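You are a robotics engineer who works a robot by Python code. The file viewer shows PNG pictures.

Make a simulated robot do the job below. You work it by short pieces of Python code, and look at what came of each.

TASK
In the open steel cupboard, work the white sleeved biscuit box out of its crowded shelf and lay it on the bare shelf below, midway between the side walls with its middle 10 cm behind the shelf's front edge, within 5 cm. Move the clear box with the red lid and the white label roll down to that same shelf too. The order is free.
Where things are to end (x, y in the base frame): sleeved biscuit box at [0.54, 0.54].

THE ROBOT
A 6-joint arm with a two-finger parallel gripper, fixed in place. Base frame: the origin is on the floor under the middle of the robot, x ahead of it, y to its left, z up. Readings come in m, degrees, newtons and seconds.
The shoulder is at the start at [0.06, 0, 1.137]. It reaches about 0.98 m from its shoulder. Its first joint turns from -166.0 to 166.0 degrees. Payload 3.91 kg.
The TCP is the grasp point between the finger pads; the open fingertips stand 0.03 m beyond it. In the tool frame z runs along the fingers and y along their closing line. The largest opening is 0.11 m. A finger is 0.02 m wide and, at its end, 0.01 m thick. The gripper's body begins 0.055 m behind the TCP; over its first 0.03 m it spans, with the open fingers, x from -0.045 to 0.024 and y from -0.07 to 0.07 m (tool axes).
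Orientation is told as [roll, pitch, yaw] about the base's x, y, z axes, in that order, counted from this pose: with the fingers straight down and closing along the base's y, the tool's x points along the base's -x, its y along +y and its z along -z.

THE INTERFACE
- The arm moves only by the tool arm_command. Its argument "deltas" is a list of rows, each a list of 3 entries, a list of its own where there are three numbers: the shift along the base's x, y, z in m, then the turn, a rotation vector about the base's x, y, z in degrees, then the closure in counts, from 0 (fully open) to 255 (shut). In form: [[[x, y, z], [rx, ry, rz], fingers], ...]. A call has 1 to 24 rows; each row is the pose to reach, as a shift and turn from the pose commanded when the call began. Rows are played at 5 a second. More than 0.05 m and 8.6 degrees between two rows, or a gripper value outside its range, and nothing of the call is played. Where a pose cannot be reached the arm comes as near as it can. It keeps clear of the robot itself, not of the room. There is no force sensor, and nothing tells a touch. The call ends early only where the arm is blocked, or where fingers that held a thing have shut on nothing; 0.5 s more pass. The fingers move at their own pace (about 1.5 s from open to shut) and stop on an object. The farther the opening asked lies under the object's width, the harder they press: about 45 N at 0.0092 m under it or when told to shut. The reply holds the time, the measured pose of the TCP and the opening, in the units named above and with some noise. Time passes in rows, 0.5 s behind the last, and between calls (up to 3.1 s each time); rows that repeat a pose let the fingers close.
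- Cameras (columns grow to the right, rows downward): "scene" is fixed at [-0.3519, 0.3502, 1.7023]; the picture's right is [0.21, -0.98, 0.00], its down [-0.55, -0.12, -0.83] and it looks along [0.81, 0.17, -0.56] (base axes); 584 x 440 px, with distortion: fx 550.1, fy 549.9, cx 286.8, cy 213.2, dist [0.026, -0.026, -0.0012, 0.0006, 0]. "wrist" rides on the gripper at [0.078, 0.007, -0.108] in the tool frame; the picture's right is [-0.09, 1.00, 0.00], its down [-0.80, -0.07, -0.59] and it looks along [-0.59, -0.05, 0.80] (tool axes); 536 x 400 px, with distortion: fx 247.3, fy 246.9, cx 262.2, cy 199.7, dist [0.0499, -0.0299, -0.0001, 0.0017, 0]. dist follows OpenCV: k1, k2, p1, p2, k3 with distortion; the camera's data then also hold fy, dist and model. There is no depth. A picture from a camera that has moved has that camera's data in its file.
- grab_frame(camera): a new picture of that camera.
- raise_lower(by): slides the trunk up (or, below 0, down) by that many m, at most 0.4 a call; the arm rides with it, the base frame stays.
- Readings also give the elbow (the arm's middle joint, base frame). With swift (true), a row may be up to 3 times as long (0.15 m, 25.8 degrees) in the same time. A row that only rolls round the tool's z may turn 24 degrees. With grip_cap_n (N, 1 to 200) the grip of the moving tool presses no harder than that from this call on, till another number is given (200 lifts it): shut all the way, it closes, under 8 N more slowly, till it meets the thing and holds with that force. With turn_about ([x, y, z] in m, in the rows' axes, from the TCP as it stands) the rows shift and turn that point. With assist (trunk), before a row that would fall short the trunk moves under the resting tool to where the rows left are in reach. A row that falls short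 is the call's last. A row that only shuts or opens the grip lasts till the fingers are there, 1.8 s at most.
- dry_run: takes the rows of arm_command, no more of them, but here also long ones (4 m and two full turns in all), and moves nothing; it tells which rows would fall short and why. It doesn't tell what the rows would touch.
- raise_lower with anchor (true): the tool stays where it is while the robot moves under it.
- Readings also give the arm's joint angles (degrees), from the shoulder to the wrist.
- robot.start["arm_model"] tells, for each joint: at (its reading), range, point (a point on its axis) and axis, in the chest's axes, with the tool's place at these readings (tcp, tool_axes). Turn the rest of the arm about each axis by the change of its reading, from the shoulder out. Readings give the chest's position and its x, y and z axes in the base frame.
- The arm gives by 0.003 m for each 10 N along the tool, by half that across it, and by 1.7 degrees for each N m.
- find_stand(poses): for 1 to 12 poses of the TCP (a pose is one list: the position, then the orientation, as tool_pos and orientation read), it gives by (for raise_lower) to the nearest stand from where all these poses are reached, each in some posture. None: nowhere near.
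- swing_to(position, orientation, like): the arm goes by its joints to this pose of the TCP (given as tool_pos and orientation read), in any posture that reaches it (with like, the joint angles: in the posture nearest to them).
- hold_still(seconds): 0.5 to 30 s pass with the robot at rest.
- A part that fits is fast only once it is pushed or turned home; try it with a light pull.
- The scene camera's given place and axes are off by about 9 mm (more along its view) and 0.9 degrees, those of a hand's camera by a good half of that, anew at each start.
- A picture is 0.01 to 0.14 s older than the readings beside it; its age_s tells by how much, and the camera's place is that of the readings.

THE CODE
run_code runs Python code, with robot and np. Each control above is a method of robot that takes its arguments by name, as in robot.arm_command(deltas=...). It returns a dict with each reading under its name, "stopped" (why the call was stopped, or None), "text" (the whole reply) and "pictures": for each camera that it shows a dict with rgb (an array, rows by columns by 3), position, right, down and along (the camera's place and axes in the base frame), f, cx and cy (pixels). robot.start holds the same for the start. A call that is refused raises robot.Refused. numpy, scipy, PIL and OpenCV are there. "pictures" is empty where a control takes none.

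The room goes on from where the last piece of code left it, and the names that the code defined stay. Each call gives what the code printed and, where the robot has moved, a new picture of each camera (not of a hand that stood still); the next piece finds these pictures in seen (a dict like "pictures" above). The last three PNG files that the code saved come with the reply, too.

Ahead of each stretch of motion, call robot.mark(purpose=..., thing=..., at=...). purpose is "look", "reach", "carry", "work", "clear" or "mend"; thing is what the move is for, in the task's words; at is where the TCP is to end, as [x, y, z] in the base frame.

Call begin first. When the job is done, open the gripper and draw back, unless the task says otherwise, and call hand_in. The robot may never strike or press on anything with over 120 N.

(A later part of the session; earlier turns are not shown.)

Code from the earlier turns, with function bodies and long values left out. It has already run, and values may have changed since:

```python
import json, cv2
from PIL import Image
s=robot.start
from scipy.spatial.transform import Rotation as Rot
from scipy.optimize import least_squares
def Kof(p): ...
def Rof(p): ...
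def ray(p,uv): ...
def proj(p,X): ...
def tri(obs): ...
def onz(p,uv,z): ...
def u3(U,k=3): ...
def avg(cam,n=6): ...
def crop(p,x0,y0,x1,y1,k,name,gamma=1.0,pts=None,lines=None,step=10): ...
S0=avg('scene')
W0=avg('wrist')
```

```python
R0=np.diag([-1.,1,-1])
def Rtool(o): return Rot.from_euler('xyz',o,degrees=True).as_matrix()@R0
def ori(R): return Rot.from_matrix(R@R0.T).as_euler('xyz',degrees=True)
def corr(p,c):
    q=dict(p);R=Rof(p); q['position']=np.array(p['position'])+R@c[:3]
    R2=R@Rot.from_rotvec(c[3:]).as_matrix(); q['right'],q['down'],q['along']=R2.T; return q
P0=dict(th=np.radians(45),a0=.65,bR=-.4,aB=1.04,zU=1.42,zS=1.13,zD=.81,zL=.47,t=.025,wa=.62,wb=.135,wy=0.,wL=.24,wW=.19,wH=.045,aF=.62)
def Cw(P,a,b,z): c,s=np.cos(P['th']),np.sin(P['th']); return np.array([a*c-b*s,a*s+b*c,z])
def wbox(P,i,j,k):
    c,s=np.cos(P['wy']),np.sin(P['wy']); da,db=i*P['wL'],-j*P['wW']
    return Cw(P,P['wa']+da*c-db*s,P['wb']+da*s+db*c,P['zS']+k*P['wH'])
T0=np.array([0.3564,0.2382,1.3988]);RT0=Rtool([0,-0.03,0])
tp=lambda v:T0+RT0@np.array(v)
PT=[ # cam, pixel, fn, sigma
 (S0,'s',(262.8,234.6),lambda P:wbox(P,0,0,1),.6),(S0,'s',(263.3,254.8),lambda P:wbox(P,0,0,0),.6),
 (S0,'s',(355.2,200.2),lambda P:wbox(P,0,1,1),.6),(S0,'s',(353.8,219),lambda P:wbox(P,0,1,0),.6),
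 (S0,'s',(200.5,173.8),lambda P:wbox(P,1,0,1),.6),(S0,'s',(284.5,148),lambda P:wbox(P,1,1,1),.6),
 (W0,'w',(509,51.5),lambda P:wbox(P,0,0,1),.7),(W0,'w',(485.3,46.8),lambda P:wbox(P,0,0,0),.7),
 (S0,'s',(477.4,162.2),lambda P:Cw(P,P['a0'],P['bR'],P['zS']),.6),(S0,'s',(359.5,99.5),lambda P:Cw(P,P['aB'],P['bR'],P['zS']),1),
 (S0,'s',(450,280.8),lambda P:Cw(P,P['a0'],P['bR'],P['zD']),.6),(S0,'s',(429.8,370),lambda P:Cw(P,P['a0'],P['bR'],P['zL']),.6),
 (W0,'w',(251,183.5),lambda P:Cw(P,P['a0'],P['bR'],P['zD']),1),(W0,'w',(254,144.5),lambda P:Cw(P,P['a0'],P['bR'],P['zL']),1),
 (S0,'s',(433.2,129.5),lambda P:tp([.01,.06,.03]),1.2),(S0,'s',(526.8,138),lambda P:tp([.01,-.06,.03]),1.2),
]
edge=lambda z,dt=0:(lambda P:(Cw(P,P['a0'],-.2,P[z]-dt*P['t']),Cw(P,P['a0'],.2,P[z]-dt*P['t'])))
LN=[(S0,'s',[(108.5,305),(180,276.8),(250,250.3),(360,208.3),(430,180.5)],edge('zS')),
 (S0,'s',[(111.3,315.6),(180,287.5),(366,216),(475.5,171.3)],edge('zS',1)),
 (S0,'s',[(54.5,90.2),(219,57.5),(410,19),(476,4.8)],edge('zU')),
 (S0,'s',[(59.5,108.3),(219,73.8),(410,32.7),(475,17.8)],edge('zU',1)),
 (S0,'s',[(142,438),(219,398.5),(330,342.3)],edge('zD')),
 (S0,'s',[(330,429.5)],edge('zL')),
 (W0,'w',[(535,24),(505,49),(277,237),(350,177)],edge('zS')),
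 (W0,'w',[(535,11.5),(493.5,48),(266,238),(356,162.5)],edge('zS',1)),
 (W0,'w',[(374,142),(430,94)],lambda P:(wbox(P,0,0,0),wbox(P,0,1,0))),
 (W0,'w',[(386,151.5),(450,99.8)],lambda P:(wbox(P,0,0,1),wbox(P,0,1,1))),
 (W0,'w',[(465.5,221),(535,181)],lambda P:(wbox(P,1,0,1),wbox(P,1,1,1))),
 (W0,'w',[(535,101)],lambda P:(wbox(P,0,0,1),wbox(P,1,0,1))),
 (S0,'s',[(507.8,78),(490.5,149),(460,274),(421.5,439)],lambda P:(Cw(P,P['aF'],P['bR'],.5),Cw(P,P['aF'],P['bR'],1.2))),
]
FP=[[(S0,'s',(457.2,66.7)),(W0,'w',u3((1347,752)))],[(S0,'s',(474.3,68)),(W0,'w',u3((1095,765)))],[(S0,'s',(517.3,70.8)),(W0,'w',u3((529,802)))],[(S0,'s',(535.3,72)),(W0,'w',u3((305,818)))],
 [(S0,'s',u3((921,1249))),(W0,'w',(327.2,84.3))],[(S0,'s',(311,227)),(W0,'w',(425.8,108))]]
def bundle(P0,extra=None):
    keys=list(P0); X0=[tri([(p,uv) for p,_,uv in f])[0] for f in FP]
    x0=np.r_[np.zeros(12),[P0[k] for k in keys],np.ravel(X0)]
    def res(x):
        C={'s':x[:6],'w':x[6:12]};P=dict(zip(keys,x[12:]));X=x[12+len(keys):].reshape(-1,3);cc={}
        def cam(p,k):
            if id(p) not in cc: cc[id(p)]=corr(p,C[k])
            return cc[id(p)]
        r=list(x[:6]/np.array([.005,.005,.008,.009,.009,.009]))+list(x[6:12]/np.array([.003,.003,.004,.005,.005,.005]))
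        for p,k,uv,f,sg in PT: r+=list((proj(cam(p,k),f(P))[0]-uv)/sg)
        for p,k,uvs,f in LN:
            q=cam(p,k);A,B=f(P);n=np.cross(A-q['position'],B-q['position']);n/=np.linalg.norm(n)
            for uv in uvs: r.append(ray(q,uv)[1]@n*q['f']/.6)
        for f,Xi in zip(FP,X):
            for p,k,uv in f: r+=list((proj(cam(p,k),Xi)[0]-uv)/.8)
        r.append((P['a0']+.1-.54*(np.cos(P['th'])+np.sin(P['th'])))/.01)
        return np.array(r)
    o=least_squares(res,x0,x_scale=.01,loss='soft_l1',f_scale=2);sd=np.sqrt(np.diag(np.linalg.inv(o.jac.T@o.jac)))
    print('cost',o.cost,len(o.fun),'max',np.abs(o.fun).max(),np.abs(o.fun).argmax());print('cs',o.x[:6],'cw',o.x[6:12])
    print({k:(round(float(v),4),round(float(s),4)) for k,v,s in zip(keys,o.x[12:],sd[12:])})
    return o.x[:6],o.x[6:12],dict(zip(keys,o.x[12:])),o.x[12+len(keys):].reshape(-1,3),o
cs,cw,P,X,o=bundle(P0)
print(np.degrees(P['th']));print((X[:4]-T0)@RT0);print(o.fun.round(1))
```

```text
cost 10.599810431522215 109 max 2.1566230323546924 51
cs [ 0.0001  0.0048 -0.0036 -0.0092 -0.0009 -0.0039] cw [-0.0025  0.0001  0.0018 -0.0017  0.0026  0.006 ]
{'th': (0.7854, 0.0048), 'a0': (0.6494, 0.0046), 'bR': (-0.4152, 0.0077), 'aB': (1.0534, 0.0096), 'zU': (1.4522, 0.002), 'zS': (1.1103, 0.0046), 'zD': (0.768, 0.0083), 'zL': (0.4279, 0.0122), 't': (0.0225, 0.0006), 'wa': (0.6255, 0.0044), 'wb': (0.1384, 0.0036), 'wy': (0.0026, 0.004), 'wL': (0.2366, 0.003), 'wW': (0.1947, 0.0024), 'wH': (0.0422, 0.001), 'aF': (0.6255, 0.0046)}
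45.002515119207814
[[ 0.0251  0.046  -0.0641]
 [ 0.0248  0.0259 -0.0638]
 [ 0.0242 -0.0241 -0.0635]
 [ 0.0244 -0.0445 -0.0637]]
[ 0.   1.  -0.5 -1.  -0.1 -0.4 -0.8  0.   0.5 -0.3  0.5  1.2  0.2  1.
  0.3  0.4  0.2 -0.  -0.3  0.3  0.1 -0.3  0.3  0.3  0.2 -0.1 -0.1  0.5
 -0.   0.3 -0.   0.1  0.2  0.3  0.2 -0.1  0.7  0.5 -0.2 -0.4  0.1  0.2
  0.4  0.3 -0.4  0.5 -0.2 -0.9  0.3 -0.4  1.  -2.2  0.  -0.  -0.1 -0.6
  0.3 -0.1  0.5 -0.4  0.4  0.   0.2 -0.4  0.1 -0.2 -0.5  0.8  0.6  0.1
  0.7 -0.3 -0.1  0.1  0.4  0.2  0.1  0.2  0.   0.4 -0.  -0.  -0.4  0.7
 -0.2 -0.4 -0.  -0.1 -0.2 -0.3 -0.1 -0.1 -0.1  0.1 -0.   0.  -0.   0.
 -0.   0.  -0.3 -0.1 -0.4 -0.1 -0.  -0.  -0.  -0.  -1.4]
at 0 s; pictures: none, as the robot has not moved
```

```python
Sc=corr(S0,cs);Wc=corr(W0,cw)
A=np.array([1,1,0])/2**.5;B=np.array([-1,1,0])/2**.5;Z=np.array([0,0,1.]);M=np.array([A,B,Z]).T
ab=lambda X:np.array(X)@M
W=lambda a,b,z:M@np.array([a,b,z],float)
f8=lambda L:[(80+(x+.5)/8-.5,160+(y+.5)/8-.5) for x,y in L]
bot=f8([(620,510),(700,610),(810,745),(850,772),(900,780),(960,768),(1060,730),(1105,705),(1125,670)])
print('bottom');print(np.array([ab(onz(Sc,q,P['zS'])) for q in bot]))
top=f8([(525,265),(545,228),(600,198),(770,147),(850,139),(920,157),(1040,275),(1150,385),(1170,430),(1120,490),(920,568),(840,577),(760,545),(640,415),(540,300)])
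for h in (.05,.06,.07):
    q=np.array([ab(onz(Sc,q,P['zS']+h)) for q in top]); r=cv2.minAreaRect((q[:,:2]*1000).astype(np.float32)); print(h,r)
# roll
near=f8([(110,635),(150,607),(210,598),(270,608),(350,650),(420,725),(443,800),(425,865),(380,897),(330,906),(260,892),(200,866),(155,830)])
far=f8([(290,438),(350,422),(410,432),(480,470),(545,540),(572,600),(568,645)])
def rollres(x,cam=None):
    a,b,yaw,r,w=x;c=W(a,b,P['zS']+r);n=np.cos(yaw)*A+np.sin(yaw)*B;out=[]
    for L,s_ in((near,-1),(far,1)):
        cc=c+s_*w/2*n
        for q in L:
            o_,d=ray(Sc,q);Xp=o_+d*((cc-o_)@n)/(d@n);out.append(np.linalg.norm(Xp-cc)-r)
    return np.array(out)*1000
o2=least_squares(rollres,[.75,.35,-1.2,.04,.06]);print('roll',o2.x,np.degrees(o2.x[2]),o2.fun.round(1))
# left wall edge
for q in [(33.5,0),(59.5,108.3),(92,240),(111.3,315.6),(142,438)]:
    o_,d=ray(Sc,q);print('left edge',ab(o_+d*(P['aF']-o_@A)/(d@A)))
print('cam',ab(Sc['position']))
for q in [(0,305),(55,438),(0,397),(20,439)]:
    o_,d=ray(Sc,q);print('left door ray',ab(d)/ab(d)[0])
for z in (0.02,.06,.09):print('right door bottom',ab(onz(Wc,u3((535,240)),z)),ab(onz(Wc,u3((752,340)),z)))
print('tcp',ab(T0))
```

```text
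bottom
[[0.8093 0.2555 1.1103]
 [0.764  0.2549 1.1103]
 [0.7067 0.2538 1.1103]
 [0.6938 0.2504 1.1103]
 [0.6857 0.2426 1.1103]
 [0.6825 0.2303 1.1103]
 [0.6827 0.2067 1.1103]
 [0.6853 0.1947 1.1103]
 [0.6939 0.1854 1.1103]]
0.05 ((774.2319946289062, 210.7658233642578), (172.064453125, 98.27203369140625), 0.9258915781974792)
0.06 ((759.7833862304688, 216.11277770996094), (168.87826538085938, 96.45223236083984), 0.925874650478363)
0.07 ((745.3348388671875, 221.45970153808594), (165.69198608398438, 94.6324462890625), 0.9258857369422913)
roll [ 0.7375  0.3403 -0.7868  0.0381  0.061 ] -45.08103439973413 [-0.6 -0.1  0.3  0.6  0.2 -0.1 -0.6 -0.   0.4  0.7 -0.   0.3 -0.4 -0.8
  0.5  0.7 -0.1 -0.6  0.1 -0.5]
left edge [0.6255 0.3989 1.5571]
left edge [0.6255 0.4002 1.4394]
left edge [0.6255 0.401  1.2509]
left edge [0.6255 0.4005 1.1096]
left edge [0.6255 0.4    0.8021]
cam [-0.006   0.4995  1.7003]
left door ray [ 1.      0.0468 -0.7943]
left door ray [ 1.      0.0441 -1.2547]
left door ray [ 1.      0.1142 -1.0414]
left door ray [ 1.      0.1133 -1.2014]
right door bottom [ 0.2061 -0.5355  0.02  ] [ 0.6177 -0.4228  0.02  ]
right door bottom [ 0.2105 -0.5218  0.06  ] [ 0.611  -0.4121  0.06  ]
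right door bottom [ 0.2138 -0.5115  0.09  ] [ 0.606  -0.4041  0.09  ]
tcp [ 0.4204 -0.0836  1.3988]
at 0 s; pictures: none, as the robot has not moved
```

```python
from scipy.spatial.transform import Slerp
from scipy.interpolate import PchipInterpolator
AM=robot.start['arm_model'];JI=[0,1,3,4,5,6]
qa=np.array(AM['at'])[JI];pa=np.array(AM['point'])[JI];xa=np.array(AM['axis'])[JI];xa/=np.linalg.norm(xa,axis=1)[:,None];rg=np.array(AM['range'])[JI]
CH=np.array([-0.0005,0,1.1368])
def fk(q,ch=None):
    ch=CH if ch is None else ch
    R=np.eye(3);t=np.zeros(3);pts=[];ax=[]
    for i in range(6):
        pts.append(R@pa[i]+t+ch);ax.append(R@xa[i])
        Ri=Rot.from_rotvec(xa[i]*np.radians(q[i]-qa[i])).as_matrix();t=t+R@(pa[i]-Ri@pa[i]);R=R@Ri
    return R@np.array(AM['tcp'])+t+ch,R@np.array(AM['tool_axes']).T,np.array(pts),np.array(ax)
def ik(p,R,q0,ch=None):
    q=np.array(q0,float)
    for _ in range(100):
        pp,RR,pts,ax=fk(q,ch);e=np.r_[p-pp,.3*Rot.from_matrix(R@RR.T).as_rotvec()]
        if np.linalg.norm(e)<1e-5:break
        J=np.vstack([np.cross(ax,pp-pts).T,.3*ax.T]);dq=J.T@np.linalg.solve(J@J.T+1e-5*np.eye(6),e)
        q+=np.degrees(dq)*min(1,.2/np.abs(dq).max())
    return q,np.linalg.norm(e)
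def Rh(yaw,tilt,roll):
    """yaw from the cupboard's depth axis, tilt below level, roll 0: camera under the hand; 90: camera at left"""
    Rb=np.array([-Z,B,A]).T
    return Rot.from_rotvec(Z*np.radians(yaw)).as_matrix()@Rot.from_rotvec(B*np.radians(tilt)).as_matrix()@Rot.from_rotvec(A*np.radians(roll)).as_matrix()@Rb
print(ab(Rh(0,0,90).T))
def path(wps,vmax=.04,wmax=7.,n=None,ease=(.25,.3),smooth=.04):
    """wps: (pos,R,counts); smooth rows through them"""
    ps=np.array([w[0] for w in wps]);Rs=Rot.from_matrix([w[1] for w in wps]);gs=np.array([w[2] for w in wps],float)
    seg=np.maximum(np.maximum(np.linalg.norm(np.diff(ps,axis=0),axis=1)/vmax,np.degrees((Rs[1:]*Rs[:-1].inv()).magnitude())/wmax),1e-3)
    s=np.r_[0,np.cumsum(seg)];rv=(Rs*Rs[0].inv()).as_rotvec()
    u=np.linspace(0,s[-1],801);Y=PchipInterpolator(s,np.c_[ps@M,rv@M,gs])(u)
    Pp=Y[:,:3]@M.T;RR=Rot.from_rotvec(Y[:,3:6]@M.T)*Rs[0]
    d=np.maximum(np.linalg.norm(np.diff(Pp,axis=0),axis=1)/vmax,np.degrees((RR[1:]*RR[:-1].inv()).magnitude())/wmax)
    d=np.maximum(d,np.diff(u)*.9);L=np.r_[0,np.cumsum(d)]
    tt=np.linspace(0,1,1001);v=np.minimum(1,np.minimum((tt+.02)/max(ease[0],1e-3),(1.005-tt)/max(ease[1],1e-3)));c=np.r_[0,np.cumsum(v[1:])];mean=v.mean();c/=c[-1]
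    if n is None:n=max(2,int(np.ceil(L[-1]/mean)))
    ui=np.interp(np.interp(np.arange(1,n+1)/n,tt,c)*L[-1],L,u);Yi=PchipInterpolator(s,np.c_[ps@M,rv@M,gs])(ui)
    return [(M@y[:3],(Rot.from_rotvec(M@y[3:6])*Rs[0]).as_matrix(),float(y[6])) for y in Yi]
def rows(poses,frm):
    return [[(p-frm[0]).round(5).tolist(),Rot.from_matrix(R@frm[1].T).as_rotvec(degrees=True).round(3).tolist(),int(round(g))] for p,R,g in poses]
def sim(poses,q0,ch=None,show=1):
    q=np.array(q0);out=[]
    for i,(p,R,g) in enumerate(poses):
        q2,e=ik(p,R,q,ch);pts=fk(q2,ch)[2];bad=((q2<rg[:,0])|(q2>rg[:,1])).any() or e>1e-3
        if show and (i%show==0 or i==len(poses)-1 or bad):print(i,ab(p).round(3),q2.round(0),'dq',np.abs(q2-q).max().round(0),'elb',ab(pts[2]).round(2),'wr',ab(pts[4]).round(2),'BAD' if bad else '')
        q=q2;out.append(q)
    return out
CMD=(T0.copy(),Rtool([0,0,0]),0)
RB=Rh(0,0,90)
p1=path([CMD,(W(.555,.041,1.131),RB,60)])
q1=sim(p1,qa,show=2)
g=(W(.616,.041,1.131),RB,255)
p2=path([g,(W(.605,.041,1.16),RB,255),(W(.53,.06,1.21),RB,255),(W(.36,.2,1.17),Rh(-25,0,90),255),(W(.34,.2,1.05),Rh(-25,0,90),255),(W(.40,.1,.88),Rh(-10,0,90),255),(W(.6,0,.82),RB,255)])
q2=sim(p2,q1[-1],show=2)
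```

```text
[[-0.  1. -0.]
 [ 0.  0.  1.]
 [ 1.  0. -0.]]
0 [ 0.422 -0.082  1.395] [-39.  -4.  90.   1.  93.  39.] dq 2.0 elb [ 0.05 -0.04  1.54] wr [ 0.42 -0.08  1.6 ] 
2 [ 0.432 -0.073  1.376] [-39.  -6.  95.   4.  84.  41.] dq 6.0 elb [ 0.04 -0.04  1.54] wr [ 0.41 -0.08  1.58] 
4 [ 0.449 -0.057  1.342] [-39.  -9. 105.   9.  66.  44.] dq 10.0 elb [ 0.01 -0.04  1.54] wr [ 0.38 -0.08  1.54] 
6 [ 0.468 -0.04   1.305] [-40. -12. 117.  16.  46.  45.] dq 11.0 elb [-0.   -0.04  1.54] wr [ 0.36 -0.07  1.48] 
8 [ 0.487 -0.022  1.267] [-42. -12. 127.  29.  24.  38.] dq 11.0 elb [-0.   -0.04  1.54] wr [ 0.35 -0.06  1.41] 
10 [ 0.506 -0.005  1.229] [-46.  -8. 137. 126.  10. -51.] dq 74.0 elb [ 0.02 -0.04  1.54] wr [ 0.34 -0.04  1.34] 
11 [0.515 0.004 1.211] [-49.  -5. 140. 167.  20. -88.] dq 41.0 elb [ 0.05 -0.04  1.54] wr [ 0.33 -0.02  1.3 ] BAD
12 [0.524 0.013 1.192] [-51.   1. 143. 179.  34. -96.] dq 14.0 elb [ 0.08 -0.04  1.54] wr [ 0.33 -0.01  1.26] BAD
13 [0.534 0.021 1.174] [-54.   7. 144. 185.  48. -98.] dq 14.0 elb [ 0.13 -0.03  1.53] wr [0.34 0.   1.22] BAD
14 [0.541 0.028 1.159] [-56.  13. 145. 189.  59. -97.] dq 11.0 elb [ 0.17 -0.02  1.52] wr [0.34 0.02 1.19] BAD
15 [0.547 0.034 1.147] [-58.  18. 144. 192.  68. -96.] dq 8.0 elb [ 0.2  -0.01  1.51] wr [0.34 0.03 1.16] BAD
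16 [0.551 0.038 1.138] [-59.  22. 144. 194.  73. -94.] dq 6.0 elb [0.22 0.   1.49] wr [0.35 0.03 1.15] BAD
17 [0.554 0.04  1.133] [-60.  24. 143. 195.  77. -94.] dq 3.0 elb [0.23 0.01 1.49] wr [0.35 0.04 1.14] BAD
18 [0.555 0.041 1.131] [-60.  25. 143. 195.  78. -93.] dq 1.0 elb [0.24 0.01 1.48] wr [0.35 0.04 1.13] BAD
0 [0.615 0.041 1.137] [-58.  28. 133. 193.  71. -94.] dq 10.0 elb [0.26 0.01 1.47] wr [0.41 0.04 1.14] BAD
1 [0.611 0.041 1.147] [-58.  26. 134. 194.  70. -95.] dq 2.0 elb [0.25 0.   1.48] wr [0.41 0.04 1.15] BAD
2 [0.605 0.041 1.161] [-58.  23. 135. 194.  69. -95.] dq 3.0 elb [0.23 0.   1.49] wr [0.4  0.04 1.16] BAD
3 [0.591 0.043 1.176] [-59.  20. 136. 195.  67. -96.] dq 3.0 elb [ 0.21 -0.    1.5 ] wr [0.39 0.04 1.18] BAD
4 [0.572 0.047 1.193] [-60.  16. 139. 197.  66. -97.] dq 4.0 elb [ 0.18 -0.    1.51] wr [0.37 0.05 1.19] BAD
5 [0.546 0.054 1.207] [-63.  11. 142. 200.  65. -99.] dq 4.0 elb [ 0.15 -0.01  1.52] wr [0.34 0.05 1.21] BAD
6 [0.514 0.068 1.21 ] [ -68.    8.  146.  205.   67. -101.] dq 6.0 elb [ 0.13 -0.01  1.53] wr [0.31 0.07 1.21] BAD
7 [0.482 0.09  1.207] [ -77.    8.  148.  218.   70. -105.] dq 13.0 elb [0.12 0.01 1.53] wr [0.28 0.1  1.21] BAD
8 [0.452 0.117 1.203] [ -87.    9.  148.  233.   75. -109.] dq 15.0 elb [0.11 0.02 1.53] wr [0.25 0.15 1.2 ] BAD
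9 [0.424 0.144 1.198] [ -97.   11.  145.  247.   81. -112.] dq 14.0 elb [0.11 0.05 1.52] wr [0.22 0.19 1.2 ] BAD
10 [0.396 0.171 1.19 ] [-105.   15.  141.  260.   86. -113.] dq 13.0 elb [0.11 0.08 1.51] wr [0.2  0.24 1.19] BAD
11 [0.37  0.195 1.179] [-111.   19.  137.  270.   90. -114.] dq 10.0 elb [0.11 0.11 1.5 ] wr [0.18 0.28 1.18] BAD
12 [0.356 0.2   1.162] [-114.   22.  137.  273.   91. -111.] dq 3.0 elb [0.11 0.13 1.49] wr [0.17 0.29 1.16] BAD
13 [0.347 0.2   1.125] [-115.   28.  138.  275.   91. -105.] dq 6.0 elb [0.12 0.16 1.47] wr [0.16 0.29 1.12] BAD
14 [0.342 0.2   1.085] [-116.   34.  137.  276.   91.  -98.] dq 7.0 elb [0.13 0.2  1.45] wr [0.16 0.29 1.09] BAD
15 [0.34  0.2   1.046] [-116.   41.  136.  276.   90.  -93.] dq 7.0 elb [0.14 0.23 1.41] wr [0.15 0.29 1.05] BAD
16 [0.344 0.191 1.007] [-115.   48.  136.  274.   90.  -86.] dq 6.0 elb [0.15 0.26 1.38] wr [0.16 0.27 1.01] BAD
17 [0.352 0.174 0.972] [-113.   54.  137.  269.   90.  -79.] dq 7.0 elb [0.17 0.28 1.34] wr [0.16 0.25 0.97] BAD
18 [0.363 0.154 0.94 ] [-109.   60.  138.  262.   93.  -72.] dq 7.0 elb [0.2  0.29 1.3 ] wr [0.17 0.22 0.94] BAD
19 [0.377 0.13  0.911] [-104.   66.  138.  254.   97.  -66.] dq 8.0 elb [0.24 0.28 1.26] wr [0.18 0.18 0.91] BAD
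20 [0.395 0.106 0.886] [-96.  72. 138. 245. 104. -63.] dq 9.0 elb [0.29 0.26 1.23] wr [0.19 0.14 0.89] BAD
21 [0.416 0.086 0.868] [-88.  75. 137. 235. 109. -64.] dq 10.0 elb [0.33 0.23 1.2 ] wr [0.21 0.12 0.87] BAD
22 [0.445 0.066 0.852] [-78.  77. 134. 224. 114. -69.] dq 12.0 elb [0.38 0.18 1.19] wr [0.24 0.09 0.85] BAD
23 [0.475 0.05  0.84 ] [-70.  78. 131. 213. 115. -75.] dq 11.0 elb [0.4  0.13 1.18] wr [0.27 0.07 0.84] BAD
24 [0.502 0.038 0.832] [-65.  78. 128. 205. 114. -79.] dq 8.0 elb [0.42 0.09 1.18] wr [0.3  0.05 0.83] BAD
25 [0.527 0.027 0.826] [-60.  78. 125. 199. 112. -83.] dq 6.0 elb [0.43 0.06 1.18] wr [0.32 0.03 0.83] BAD
26 [0.549 0.019 0.823] [-57.  78. 122. 195. 109. -85.] dq 4.0 elb [0.43 0.04 1.18] wr [0.34 0.02 0.82] BAD
27 [0.567 0.012 0.821] [-55.  78. 120. 192. 107. -87.] dq 3.0 elb [0.43 0.03 1.19] wr [0.36 0.02 0.82] BAD
28 [0.581 0.007 0.82 ] [-54.  77. 118. 189. 105. -88.] dq 2.0 elb [0.44 0.02 1.19] wr [0.38 0.01 0.82] BAD
29 [0.591 0.003 0.82 ] [-53.  77. 117. 188. 104. -88.] dq 1.0 elb [0.44 0.01 1.19] wr [0.39 0.   0.82] BAD
30 [0.597 0.001 0.82 ] [-52.  77. 116. 187. 103. -88.] dq 1.0 elb [0.44 0.01 1.19] wr [0.39 0.   0.82] BAD
31 [ 0.6  -0.    0.82] [-52.  77. 115. 187. 102. -89.] dq 0.0 elb [0.44 0.01 1.19] wr [0.39 0.   0.82] BAD
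at 0 s; pictures: none, as the robot has not moved
```

```python
qpre,e=ik(W(.57,.041,1.131),RB,[-60,25,143,15,-78,87]);print(qpre,e,ori(RB))
for t in np.linspace(0,1,8):
    p,R,pts,_=fk(qa+(qpre-qa)*t);print(ab(p).round(3),ab(p+.03*R[:,2]).round(3))
def held(ca,cb,z,yaw,off=.128):
    R=Rh(yaw,0,90);return (W(ca,cb,z)-off*R[:,2],R,255)
p2=path([held(.744,.041,1.131,0),held(.735,.041,1.16,0),held(.66,.041,1.22,-3),held(.56,.06,1.22,-20),held(.48,.09,1.18,-30),held(.46,.10,1.05,-32),held(.50,.09,.90,-28),held(.62,.04,.85,-14),held(.73,0,.825,0),held(.744,0,.79,0)])
q2=sim(p2,qpre,show=2)
```

```text
[-59.4378  25.7153 140.3308  14.8548 -76.4927  86.4577] 1.351815228590756e-07 [ 90.   0. -45.]
[ 0.421 -0.084  1.399] [ 0.421 -0.084  1.369]
[ 0.503 -0.062  1.328] [ 0.51  -0.061  1.299]
[ 0.567 -0.034  1.265] [ 0.58  -0.033  1.239]
[ 0.609 -0.008  1.213] [ 0.628 -0.006  1.19 ]
[0.63  0.014 1.173] [0.654 0.016 1.154]
[0.63  0.028 1.145] [0.657 0.03  1.132]
[0.609 0.037 1.131] [0.639 0.037 1.124]
[0.57  0.041 1.131] [0.6   0.041 1.131]
0 [0.615 0.041 1.136] [-58.  28. 133.  13. -71.  86.] dq 7.0 elb [0.26 0.01 1.47] wr [0.41 0.04 1.14] 
2 [0.607 0.041 1.16 ] [-58.  24. 134.  14. -68.  85.] dq 3.0 elb [0.23 0.   1.49] wr [0.4  0.04 1.16] 
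4 [0.58  0.042 1.195] [-60.  16. 138.  17. -65.  83.] dq 4.0 elb [ 0.18 -0.    1.51] wr [0.37 0.04 1.19] 
6 [0.525 0.049 1.22 ] [-66.   8. 144.  27. -65.  78.] dq 6.0 elb [ 0.13 -0.01  1.53] wr [0.32 0.06 1.22] 
8 [0.46  0.089 1.22 ] [-85.   7. 145.  60. -75.  66.] dq 17.0 elb [0.11 0.01 1.53] wr [0.26 0.15 1.22] 
10 [0.398 0.133 1.207] [-102.   12.  142.   84.  -87.   64.] dq 11.0 elb [0.11 0.06 1.52] wr [0.21 0.22 1.21] 
12 [0.362 0.16  1.155] [-110.   22.  139.   95.  -92.   72.] dq 6.0 elb [0.12 0.13 1.49] wr [0.19 0.26 1.15] 
14 [0.352 0.167 1.078] [-112.   36.  137.   99.  -91.   83.] dq 7.0 elb [0.15 0.2  1.44] wr [0.18 0.28 1.08] 
16 [0.356 0.166 1.   ] [-111.   49.  134.   98.  -90.   93.] dq 7.0 elb [0.17 0.26 1.37] wr [0.18 0.27 1.  ] 
18 [0.375 0.157 0.925] [-108.   61.  129.   92.  -90.  101.] dq 6.0 elb [0.21 0.29 1.3 ] wr [0.2  0.26 0.93] 
20 [0.416 0.13  0.878] [-99.  69. 127.  79. -93. 106.] dq 9.0 elb [0.27 0.27 1.24] wr [0.23 0.22 0.88] 
22 [0.475 0.086 0.856] [ -83.   73.  127.   57. -101.  107.] dq 12.0 elb [0.35 0.2  1.22] wr [0.28 0.14 0.86] 
24 [0.532 0.044 0.843] [ -67.   75.  124.   32. -106.  100.] dq 12.0 elb [0.41 0.11 1.2 ] wr [0.33 0.07 0.84] 
26 [0.577 0.011 0.835] [ -55.   75.  120.   13. -105.   93.] dq 9.0 elb [0.43 0.03 1.2 ] wr [0.37 0.02 0.84] 
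28 [ 0.605 -0.     0.822] [ -52.   77.  115.    7. -102.   91.] dq 2.0 elb [0.44 0.   1.19] wr [0.4  0.   0.82] 
30 [ 0.614 -0.     0.799] [ -52.   80.  111.    7. -101.   91.] dq 2.0 elb [0.44 0.   1.17] wr [0.41 0.   0.8 ] 
32 [0.616 0.    0.79 ] [ -52.   81.  109.    7. -100.   91.] dq 0.0 elb [0.44 0.   1.16] wr [0.41 0.   0.79]
at 0 s; pictures: none, as the robot has not moved
```

```python
def ease_u(n,e0=.25,e1=.3):
    tt=np.linspace(0,1,1001);v=np.minimum(1,np.minimum((tt+.02)/e0,(1.02-tt)/e1));c=np.r_[0,np.cumsum(v[1:])];c/=c[-1]
    return np.interp(np.arange(1,n+1)/n,tt,c)
def jpath(q0,q1,pf,gf,n):
    out=[];q=np.array(q0,float)
    for u in ease_u(n):
        w=q0[3:]+(q1[3:]-q0[3:])*u
        o_=least_squares(lambda x:(fk(np.r_[x,w])[0]-pf(u))*100,q[:3]);q=np.r_[o_.x,w];p,R,_,_=fk(q);out.append((p,R,gf(u)))
    return out
def steps(poses,frm):
    L=[frm]+list(poses)
    return max(np.linalg.norm(a[0]-b[0]) for a,b in zip(L,L[1:])),max(np.degrees(Rot.from_matrix(a[1]@b[1].T).magnitude()) for a,b in zip(L,L[1:]))
pe=W(.572,.041,1.131);qpre,e=ik(pe,RB,qpre)
p1=jpath(qa,qpre,lambda u:T0+(pe-T0)*u,lambda u:60*u,18)
q1=sim(p1,qa);print(steps(p1,CMD))
print(robot.dry_run(deltas=rows(p1,CMD))['text'])
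```

```text
0 [ 0.423 -0.082  1.395] [-39.  -4.  90.   0.  92.  39.] dq 2.0 elb [ 0.05 -0.04  1.54] wr [ 0.42 -0.08  1.6 ] 
1 [ 0.427 -0.078  1.387] [-39.  -6.  93.   1.  87.  41.] dq 5.0 elb [ 0.04 -0.04  1.54] wr [ 0.41 -0.08  1.59] 
2 [ 0.434 -0.072  1.375] [-40.  -8.  98.   1.  79.  43.] dq 8.0 elb [ 0.03 -0.04  1.54] wr [ 0.39 -0.07  1.58] 
3 [ 0.444 -0.064  1.358] [-41. -10. 104.   2.  68.  46.] dq 11.0 elb [ 0.01 -0.04  1.54] wr [ 0.38 -0.07  1.55] 
4 [ 0.455 -0.055  1.338] [-42. -13. 110.   3.  56.  50.] dq 12.0 elb [-0.01 -0.04  1.54] wr [ 0.36 -0.06  1.52] 
5 [ 0.466 -0.046  1.319] [-43. -14. 117.   4.  43.  53.] dq 12.0 elb [-0.02 -0.04  1.53] wr [ 0.35 -0.05  1.49] 
6 [ 0.477 -0.037  1.299] [-44. -14. 123.   5.  31.  56.] dq 12.0 elb [-0.02 -0.04  1.53] wr [ 0.34 -0.05  1.45] 
7 [ 0.488 -0.028  1.28 ] [-46. -14. 128.   7.  19.  60.] dq 12.0 elb [-0.02 -0.04  1.53] wr [ 0.34 -0.04  1.42] 
8 [ 0.499 -0.019  1.26 ] [-48. -12. 132.   8.   6.  63.] dq 12.0 elb [-0.   -0.04  1.54] wr [ 0.33 -0.03  1.38] 
9 [ 0.51  -0.01   1.241] [-49.  -9. 136.   9.  -6.  67.] dq 12.0 elb [ 0.02 -0.04  1.54] wr [ 0.33 -0.02  1.35] 
10 [ 0.521 -0.001  1.221] [-51.  -5. 139.  10. -19.  70.] dq 12.0 elb [ 0.04 -0.04  1.54] wr [ 0.34 -0.01  1.31] 
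11 [0.532 0.008 1.202] [-53.   0. 141.  11. -31.  74.] dq 12.0 elb [ 0.08 -0.04  1.54] wr [0.34 0.   1.27] 
12 [0.543 0.017 1.182] [-55.   6. 142.  12. -44.  77.] dq 12.0 elb [ 0.12 -0.03  1.53] wr [0.35 0.01 1.24] 
13 [0.553 0.025 1.165] [-57.  12. 142.  13. -55.  80.] dq 11.0 elb [ 0.16 -0.02  1.52] wr [0.35 0.02 1.2 ] 
14 [0.561 0.032 1.151] [-58.  18. 142.  14. -64.  83.] dq 9.0 elb [ 0.2  -0.01  1.51] wr [0.36 0.03 1.17] 
15 [0.566 0.036 1.141] [-59.  22. 141.  14. -70.  85.] dq 7.0 elb [0.22 0.   1.49] wr [0.36 0.04 1.15] 
16 [0.57  0.04  1.134] [-59.  25. 140.  15. -74.  86.] dq 4.0 elb [0.24 0.01 1.49] wr [0.37 0.04 1.14] 
17 [0.572 0.041 1.131] [-59.  26. 140.  15. -76.  86.] dq 2.0 elb [0.24 0.01 1.48] wr [0.37 0.04 1.13] 
(np.float64(0.02415490733453168), np.float64(8.622748208419782))
every row is in reach
at 0 s; pictures: scene, wrist
```

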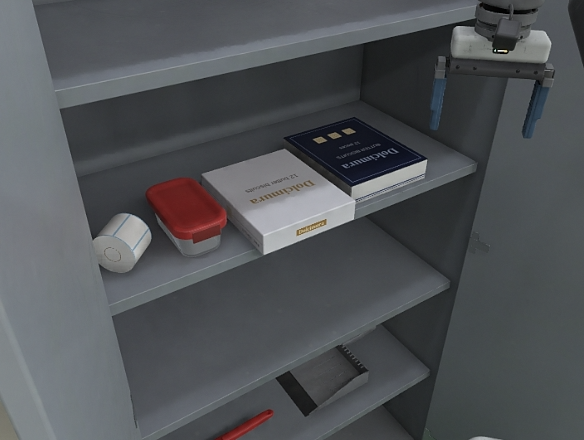

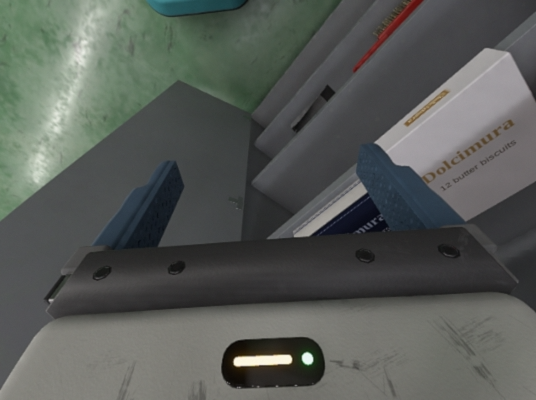

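```python
def go(poses,**kw):
    global CMD,Q,LAST
    r=robot.arm_command(deltas=rows(poses,CMD),**kw);LAST=r
    Q=np.array(r['joint angles'])[JI]
    if r['stopped'] is None: CMD=poses[-1]
    else: print('STOPPED',r['stopped']);CMD=(np.array(r['tool_pos']),Rtool(r['orientation']),poses[-1][2])
    print(r['text']);print('ab',ab(r['tool_pos']),'err',ab(r['tool_pos']-poses[-1][0]),ab(Rot.from_matrix(Rtool(r['orientation'])@poses[-1][1].T).as_rotvec(degrees=True)))
    return r
p1=jpath(qa,qpre,lambda u:T0+(pe-T0)*u,lambda u:60*u,19);print(steps(p1,CMD))
robot.mark(purpose='reach',thing='white sleeved biscuit box',at=W(.616,.041,1.131).tolist())
r=go(p1)
S1=avg('scene',4);W1=avg('wrist',4);r1=r
crop(W1,0,0,536,400,3,'a.png',.8,step=20)
crop(S1,200,130,480,370,6,'b.png',.8)
```

```text
(np.float64(0.022883596419579523), np.float64(8.150408912539286))
time: 4.2
tool_pos: [0.3757, 0.4343, 1.1304]
orientation: [89.9, -0.1, -45.2]
width: 0.085
joint angles: [-59.5, 25.7, 0.0, 139.9, 15.0, -75.9, 86.2]
elbow: [0.1664, 0.1788, 1.4784]
joints allow a turn about the tool's z of: [80.0, -250.0]
trunk travel left (down, up): [-0.562, 0.048]
chest position: [-0.0007, 0.0, 1.1368]
chest axes: [[1.0, 0.0, 0.0], [0.0, 1.0, -0.0002], [0.0, 0.0002, 1.0]]
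ab [0.5728 0.0414 1.1304] err [ 0.0008  0.0004 -0.0006] [-0.0995  0.1002 -0.2004]
at 4 s; pictures: scene, wrist, a.png, b.png
```

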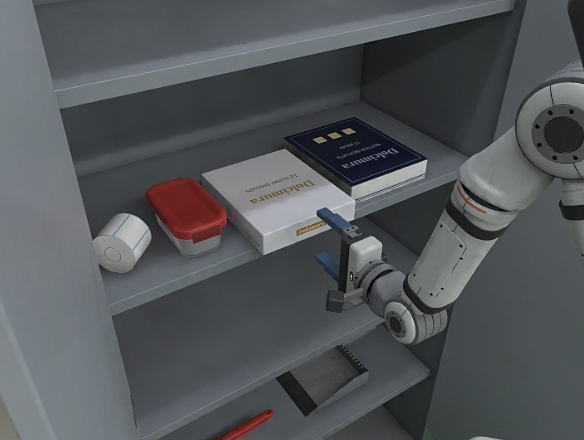

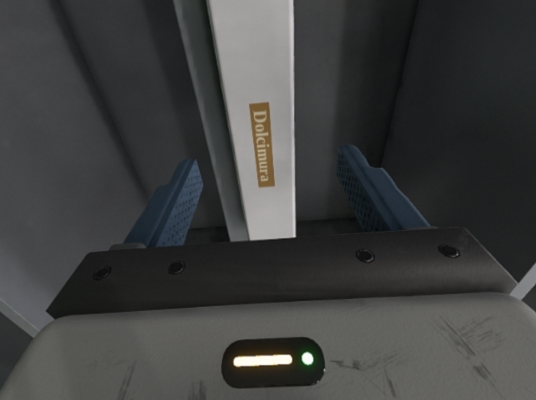

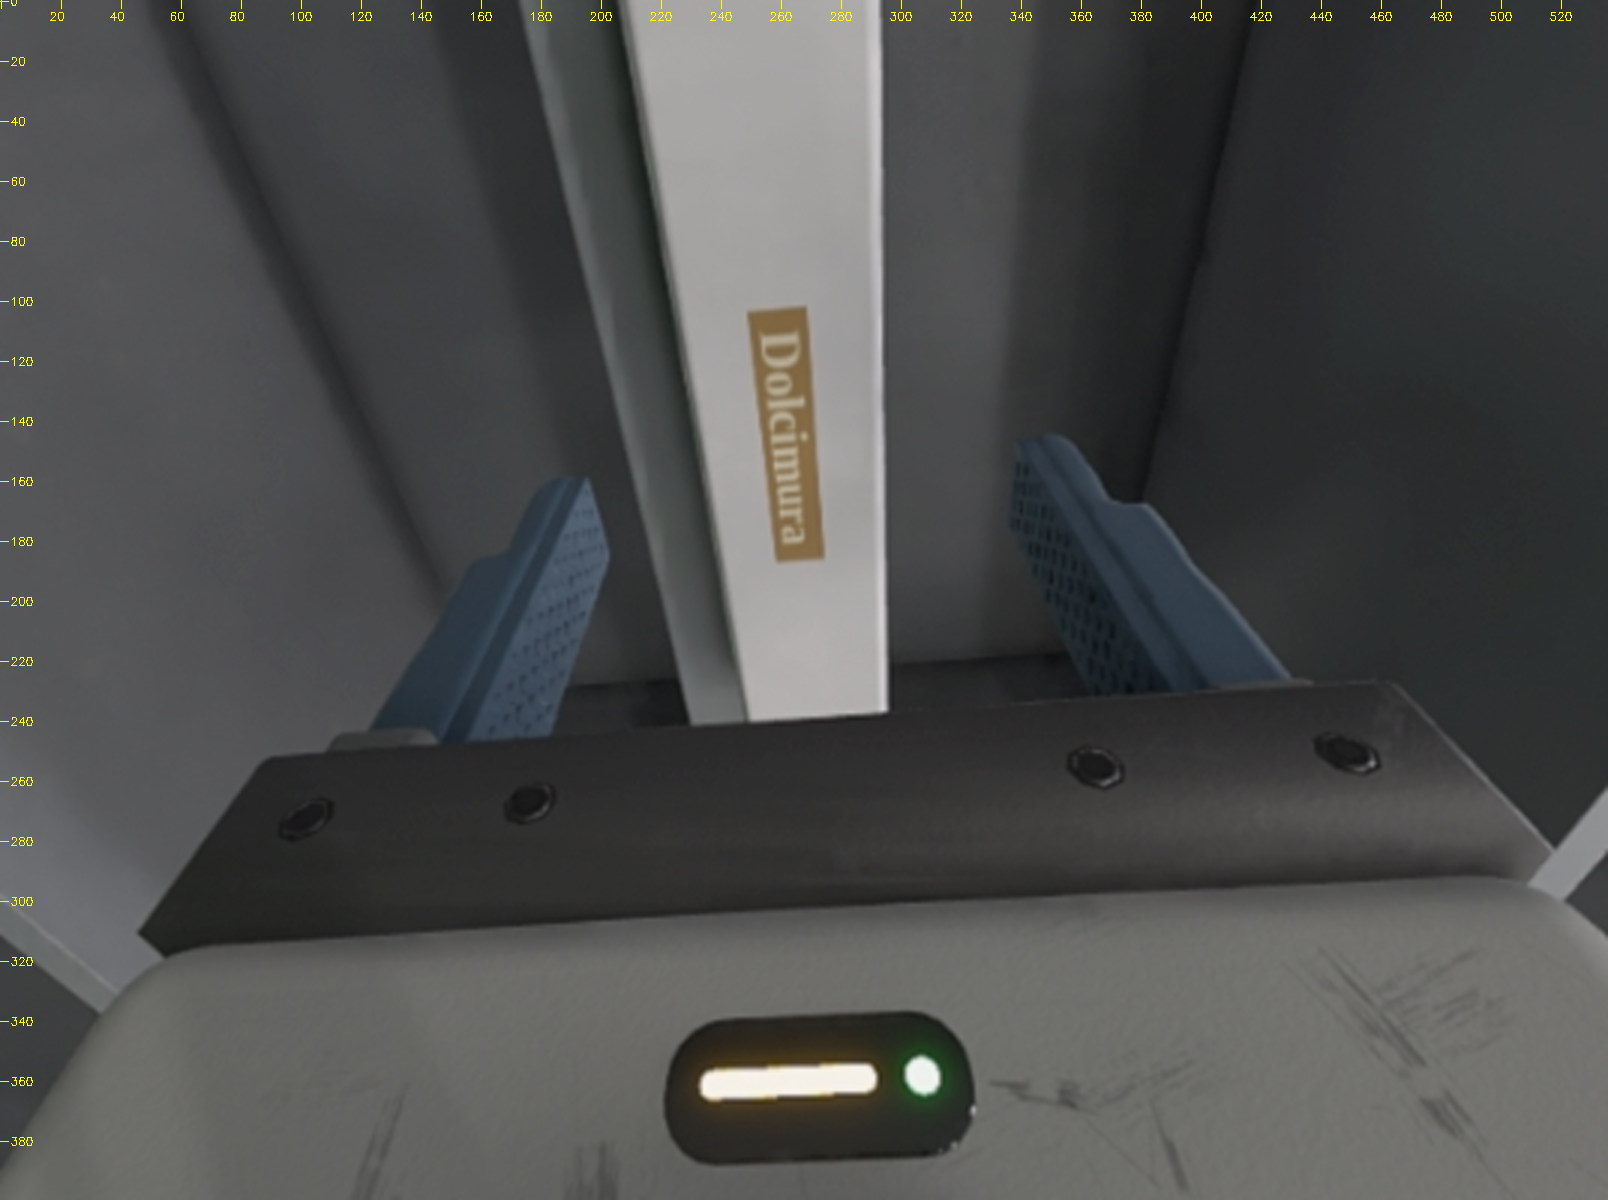

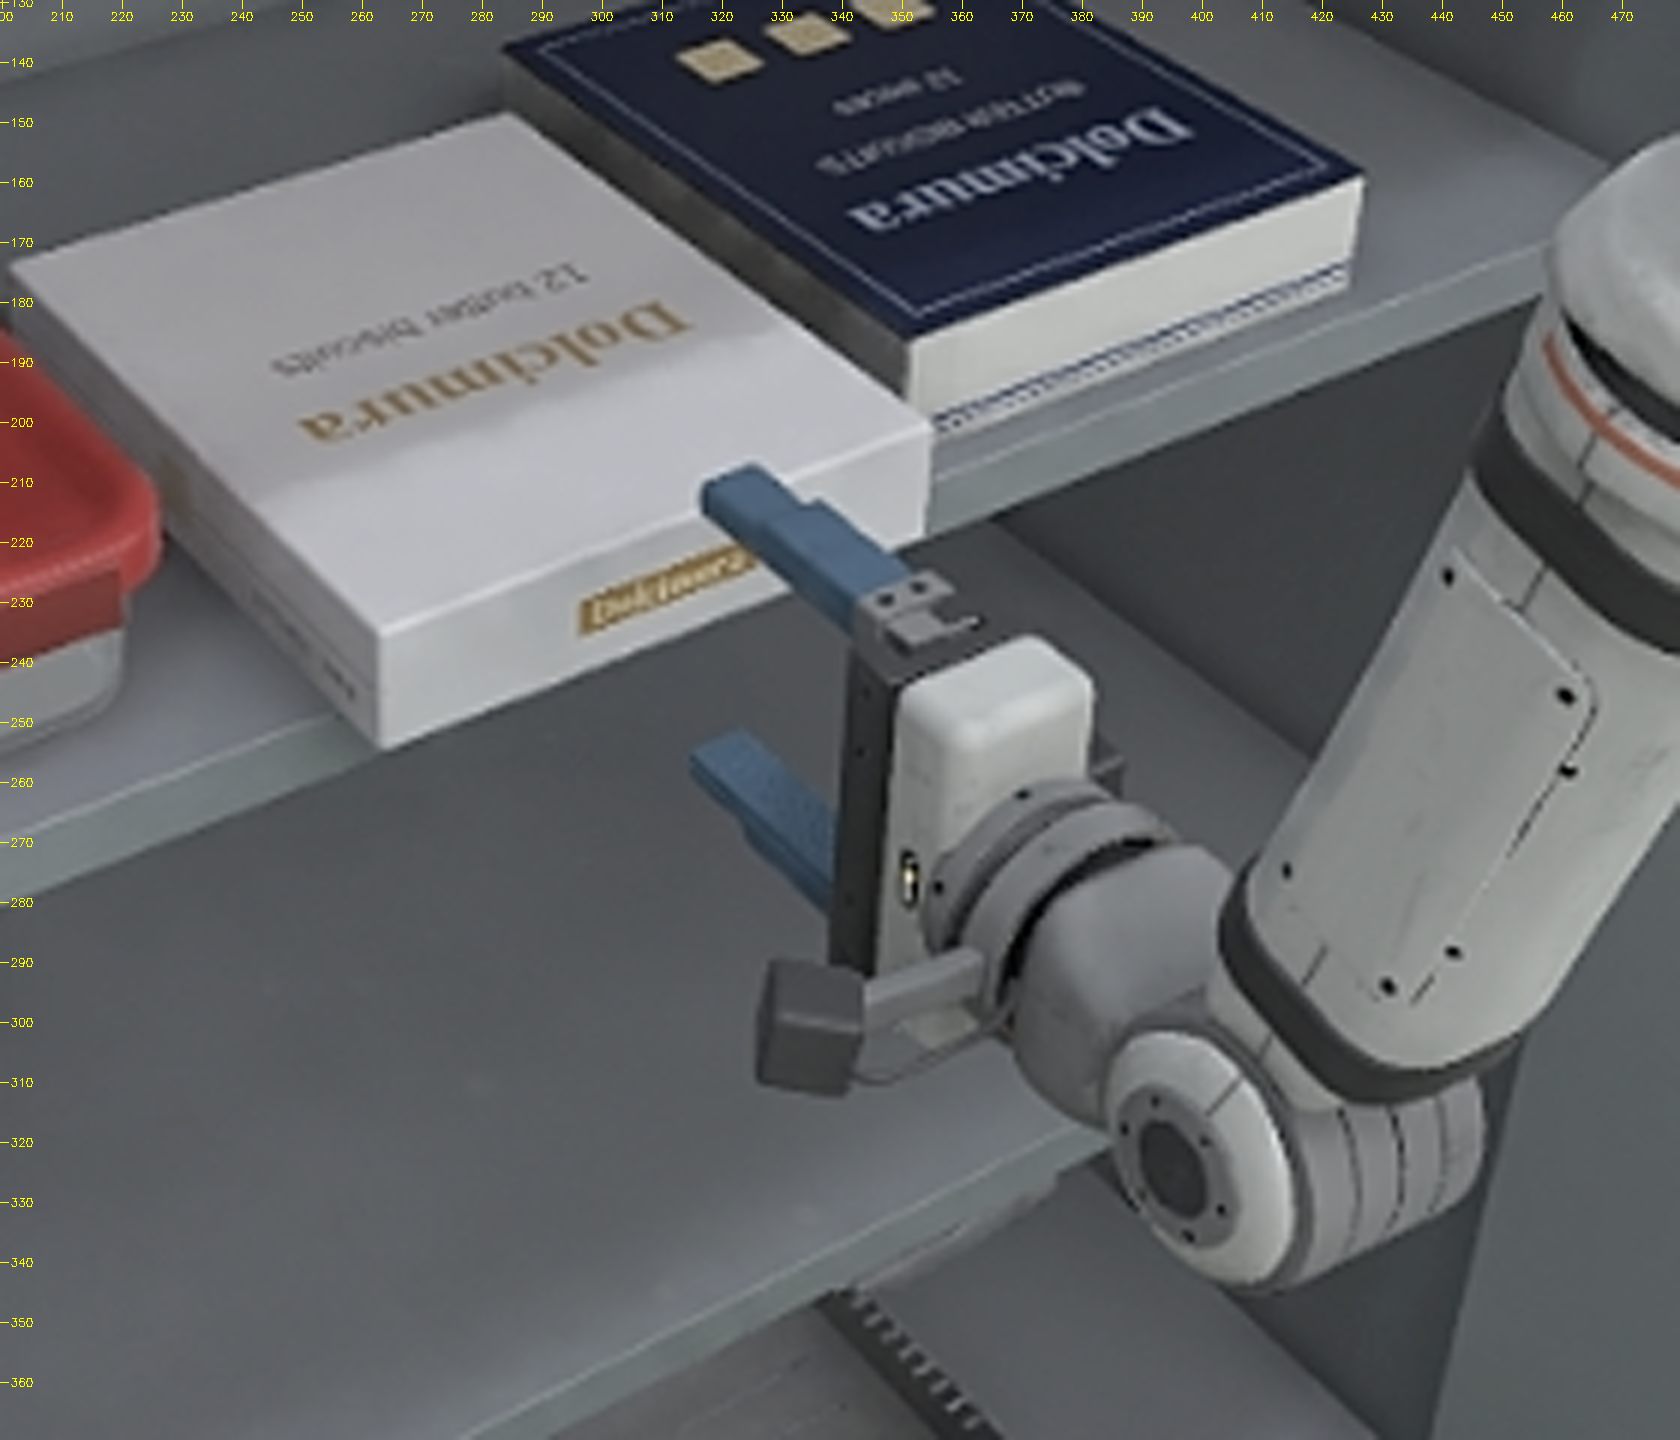

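```python
def uc(U,x0,y0,k): return np.array([x0,y0])+u3(U,k)
CAMT=np.array([0.078,0.007,-0.108])
Rcam_t=RT0.T@Rof(W0); camt=RT0.T@(W0['position']-T0);print(camt)
def toolof(Wp):
    R=Rof(Wp)@Rcam_t.T;return Wp['position']-R@camt,R
T1,RT1=toolof(W1);print(ab(T1),ori(RT1))
tp1=lambda v:T1+RT1@np.array(v)
P['fz']=.03;P['fx']=.0095
PT+=[(S1,'s',uc((690,752),200,130,6),lambda P:tp1([P['fx'],-.0425,P['fz']]),.8),(S1,'s',uc((742,731),200,130,6),lambda P:tp1([-P['fx'],-.0425,P['fz']]),.8),
(S1,'s',uc((702,483),200,130,6),lambda P:tp1([P['fx'],.052,.0295]),1),(S1,'s',uc((752,463),200,130,6),lambda P:tp1([-P['fx'],.052,.0295]),1),
(W1,'w',u3((587,477)),lambda P:tp1([P['fx'],-.0425,P['fz']]),1.2),(W1,'w',u3((610,553)),lambda P:tp1([-P['fx'],-.0425,P['fz']]),1.2),
(W1,'w',u3((1015,438)),lambda P:tp1([P['fx'],.0425,P['fz']]),1.2),(W1,'w',u3((1009,525)),lambda P:tp1([-P['fx'],.0425,P['fz']]),1.2)]
LN+=[(W1,'w',[u3((625,2)),u3((690,380)),u3((750,720))],lambda P:(wbox(P,0,0,0),wbox(P,0,1,0))),
(W1,'w',[u3((881,2)),u3((888,710))],lambda P:(wbox(P,0,0,1),wbox(P,0,1,1))),
(W1,'w',[u3((520,2)),u3((612,385)),u3((692,722))],edge('zS',1)),
(W1,'w',[u3((2,892)),u3((118,993))],edge('zD')),(W1,'w',[u3((2,932)),u3((101,1012))],edge('zD',1)),
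(W1,'w',[u3((1606,790)),u3((1555,848))],edge('zU',1)),(W1,'w',[u3((1606,850)),u3((1564,900))],edge('zU'))]
for a_,b_,c_ in [((747,312),(638,878),(1050,449)),((807,306),(641,843),(1069,459)),((825,558),(820,773),(853,634)),((776,562),(818,807),(838,623))]:
    FP.append([(W1,'w',u3(a_)),(S0,'s',uc(b_,190,90,6)),(W0,'w',uc(c_,236,0,5))])
FP.append([(W1,'w',u3((922,1075))),(S1,'s',uc((909,896),200,130,6))])
FP.append([(W1,'w',u3((1347,752))),(S1,'s',uc((866,692),200,130,6))])
FP.append([(W1,'w',u3((1095,765))),(S1,'s',uc((861,752),200,130,6))])
FP.append([(W1,'w',u3((529,802))),(S1,'s',uc((850,900),200,130,6))])
del FP[-4]
cs,cw,P,X,o=bundle(P);print(np.degrees(P['th']));print(o.fun.round(1))
print('box front mid',ab(wbox(P,0,.5,.5)),'lip',ab(Cw(P,P['a0'],.04,P['zS'])))
```

```text
[ 0.0776  0.0065 -0.1083]
[0.5727 0.0419 1.1309] [ 89.8814   0.0406 -45.1377]
cost 19.949251390067094 177 max 1.6847963488417976 67
cs [-0.0002  0.006  -0.0097 -0.0081 -0.0029 -0.0048] cw [-0.0035  0.0021  0.002  -0.0025  0.0052  0.0051]
{'th': (0.7879, 0.0025), 'a0': (0.6539, 0.0006), 'bR': (-0.4222, 0.0027), 'aB': (1.0621, 0.0042), 'zU': (1.4531, 0.0008), 'zS': (1.1073, 0.0005), 'zD': (0.7615, 0.0018), 'zL': (0.418, 0.0034), 't': (0.0239, 0.0004), 'wa': (0.6291, 0.0007), 'wb': (0.1375, 0.0017), 'wy': (0.0026, 0.0039), 'wL': (0.2389, 0.0014), 'wW': (0.1965, 0.0011), 'wH': (0.0434, 0.0004), 'aF': (0.6295, 0.0014), 'fz': (0.0278, 0.0009), 'fx': (0.0095, 0.0004)}
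45.14090717029171
[-0.   1.2 -1.2 -0.9 -0.3 -0.5 -1.2  0.7  0.5 -0.5  1.   1.   0.3  0.4
  0.4  0.5  0.2 -0.5 -0.3  0.5  0.2 -0.5  0.2  0.2  0.7 -0.1 -0.3  0.3
 -0.2  0.2 -0.1  0.2  0.2  0.2  0.4 -0.1  0.7  0.6 -0.3 -0.4  0.3  0.6
  0.   0.7  0.1  0.4  0.1  0.3 -0.8  0.5  0.1  0.5  0.4 -0.3  0.1  0.4
  0.1  0.5 -0.7 -0.6 -0.6  0.3 -0.5 -1.2  0.   0.2  1.6 -1.7  0.4 -0.7
 -0.6 -1.  -0.   0.6  1.1  0.2  0.9  0.   0.2 -0.5  0.1 -0.3 -0.7  0.5
  0.3  0.4  1.  -0.2  0.2 -0.   0.3  0.5  0.4  0.2 -0.1  0.6  0.1  0.1
 -0.5  0.4 -0.4 -0.2 -0.8 -0.2 -0.6 -0.7 -0.6 -0.7  0.6 -0.7  0.5 -0.2
  0.2 -0.4 -0.6  0.1 -0.1 -0.3 -0.  -0.1 -0.1 -0.2 -0.  -0.   0.3 -0.1
  0.1 -0.   0.2 -0.2  0.  -0.1 -0.3 -0.2 -0.5 -0.2 -0.  -0.  -0.  -0.
  0.1 -0.6 -0.  -0.4 -1.4  0.  -0.1  0.2 -0.2 -0.2  0.1 -0.2 -0.2  0.5
 -0.  -0.   1.   0.  -0.   0.1 -0.2 -0.2 -0.  -0.1 -0.   0.1 -0.4 -0.1
 -0.   0.  -0.2 -0.1 -0.   0.  -0.1 -0.1 -1. ]
box front mid [0.6292 0.0408 1.129 ] lip [0.6538 0.0416 1.1073]
at 4 s; pictures: none, as the robot has not moved
```

```python
gp=W(.6205,.0405,1.1295)
robot.mark(purpose='reach',thing='white sleeved biscuit box',at=gp.tolist())
p=path([CMD,(gp,RB,105)],n=5)+[(gp,RB,255)]
r=go(p)
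```

```text
time: 6.6
tool_pos: [0.4106, 0.4682, 1.1297]
orientation: [89.8, -0.1, -45.2]
width: 0.0438
joint angles: [-57.6, 29.0, 0.0, 132.0, 13.4, -71.2, 85.6]
elbow: [0.1801, 0.1906, 1.4681]
joints allow a turn about the tool's z of: [80.0, -250.0]
trunk travel left (down, up): [-0.562, 0.048]
chest position: [-0.0006, -0.0001, 1.1368]
chest axes: [[1.0, 0.0, -0.0001], [0.0, 1.0, -0.0001], [0.0001, 0.0001, 1.0]]
ab [0.6214 0.0407 1.1297] err [0.0009 0.0002 0.0002] [-0.0997  0.2002 -0.2002]
at 7 s; pictures: scene, wrist
```

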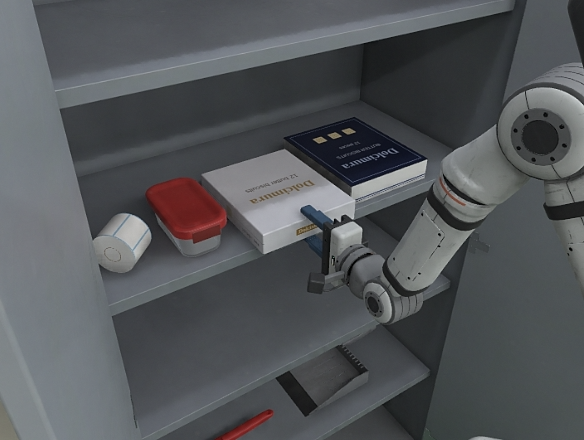

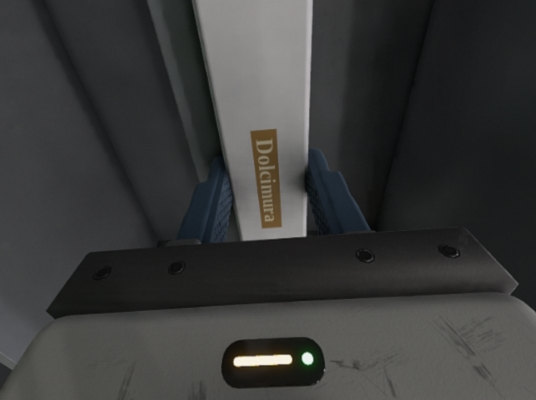

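```python
S2=avg('scene',3);W2=avg('wrist',2)
robot.mark(purpose='carry',thing='white sleeved biscuit box',at=W(.6205,0,.784).tolist())
p=path([CMD,(W(.612,.0405,1.147),RB,255),(W(.585,.0405,1.172),RB,255)],n=6)
r=go(p)
S3=avg('scene',3);W3=avg('wrist',2)
Rg,Tg=RB.copy(),gp.copy()
BOX=np.array([[[RB.T@(wbox(P,i,j,k)-gp) for k in (0,1)] for j in (0,1)] for i in (0,1)])
def boxlines(T,R):
    f=lambda i,j,k:T+R@BOX[i,j,k]
    return [[f(0,0,1),f(0,1,1),f(1,1,1),f(1,0,1),f(0,0,1),f(0,0,0),f(0,1,0),f(0,1,1)],[f(0,0,0),f(1,0,0),f(1,0,1)]]
crop(corr(S3,cs),170,100,430,300,6,'a.png',.8,lines=boxlines(*CMD[:2]))
```

```text
time: 8.4
tool_pos: [0.3861, 0.4435, 1.1705]
orientation: [89.7, 0.4, -45.1]
width: 0.0438
joint angles: [-58.8, 20.1, 0.0, 137.6, 15.0, -68.2, 84.7]
elbow: [0.1497, 0.147, 1.4967]
joints allow a turn about the tool's z of: [80.0, -250.0]
trunk travel left (down, up): [-0.562, 0.048]
chest position: [-0.0005, 0.0, 1.1368]
chest axes: [[1.0, 0.0, -0.0002], [0.0, 1.0, -0.0002], [0.0002, 0.0002, 1.0]]
ab [0.5866 0.0406 1.1705] err [ 0.0016  0.0001 -0.0015] [ 0.4003  0.2996 -0.099 ]
at 8 s; pictures: scene, wrist, a.png
```

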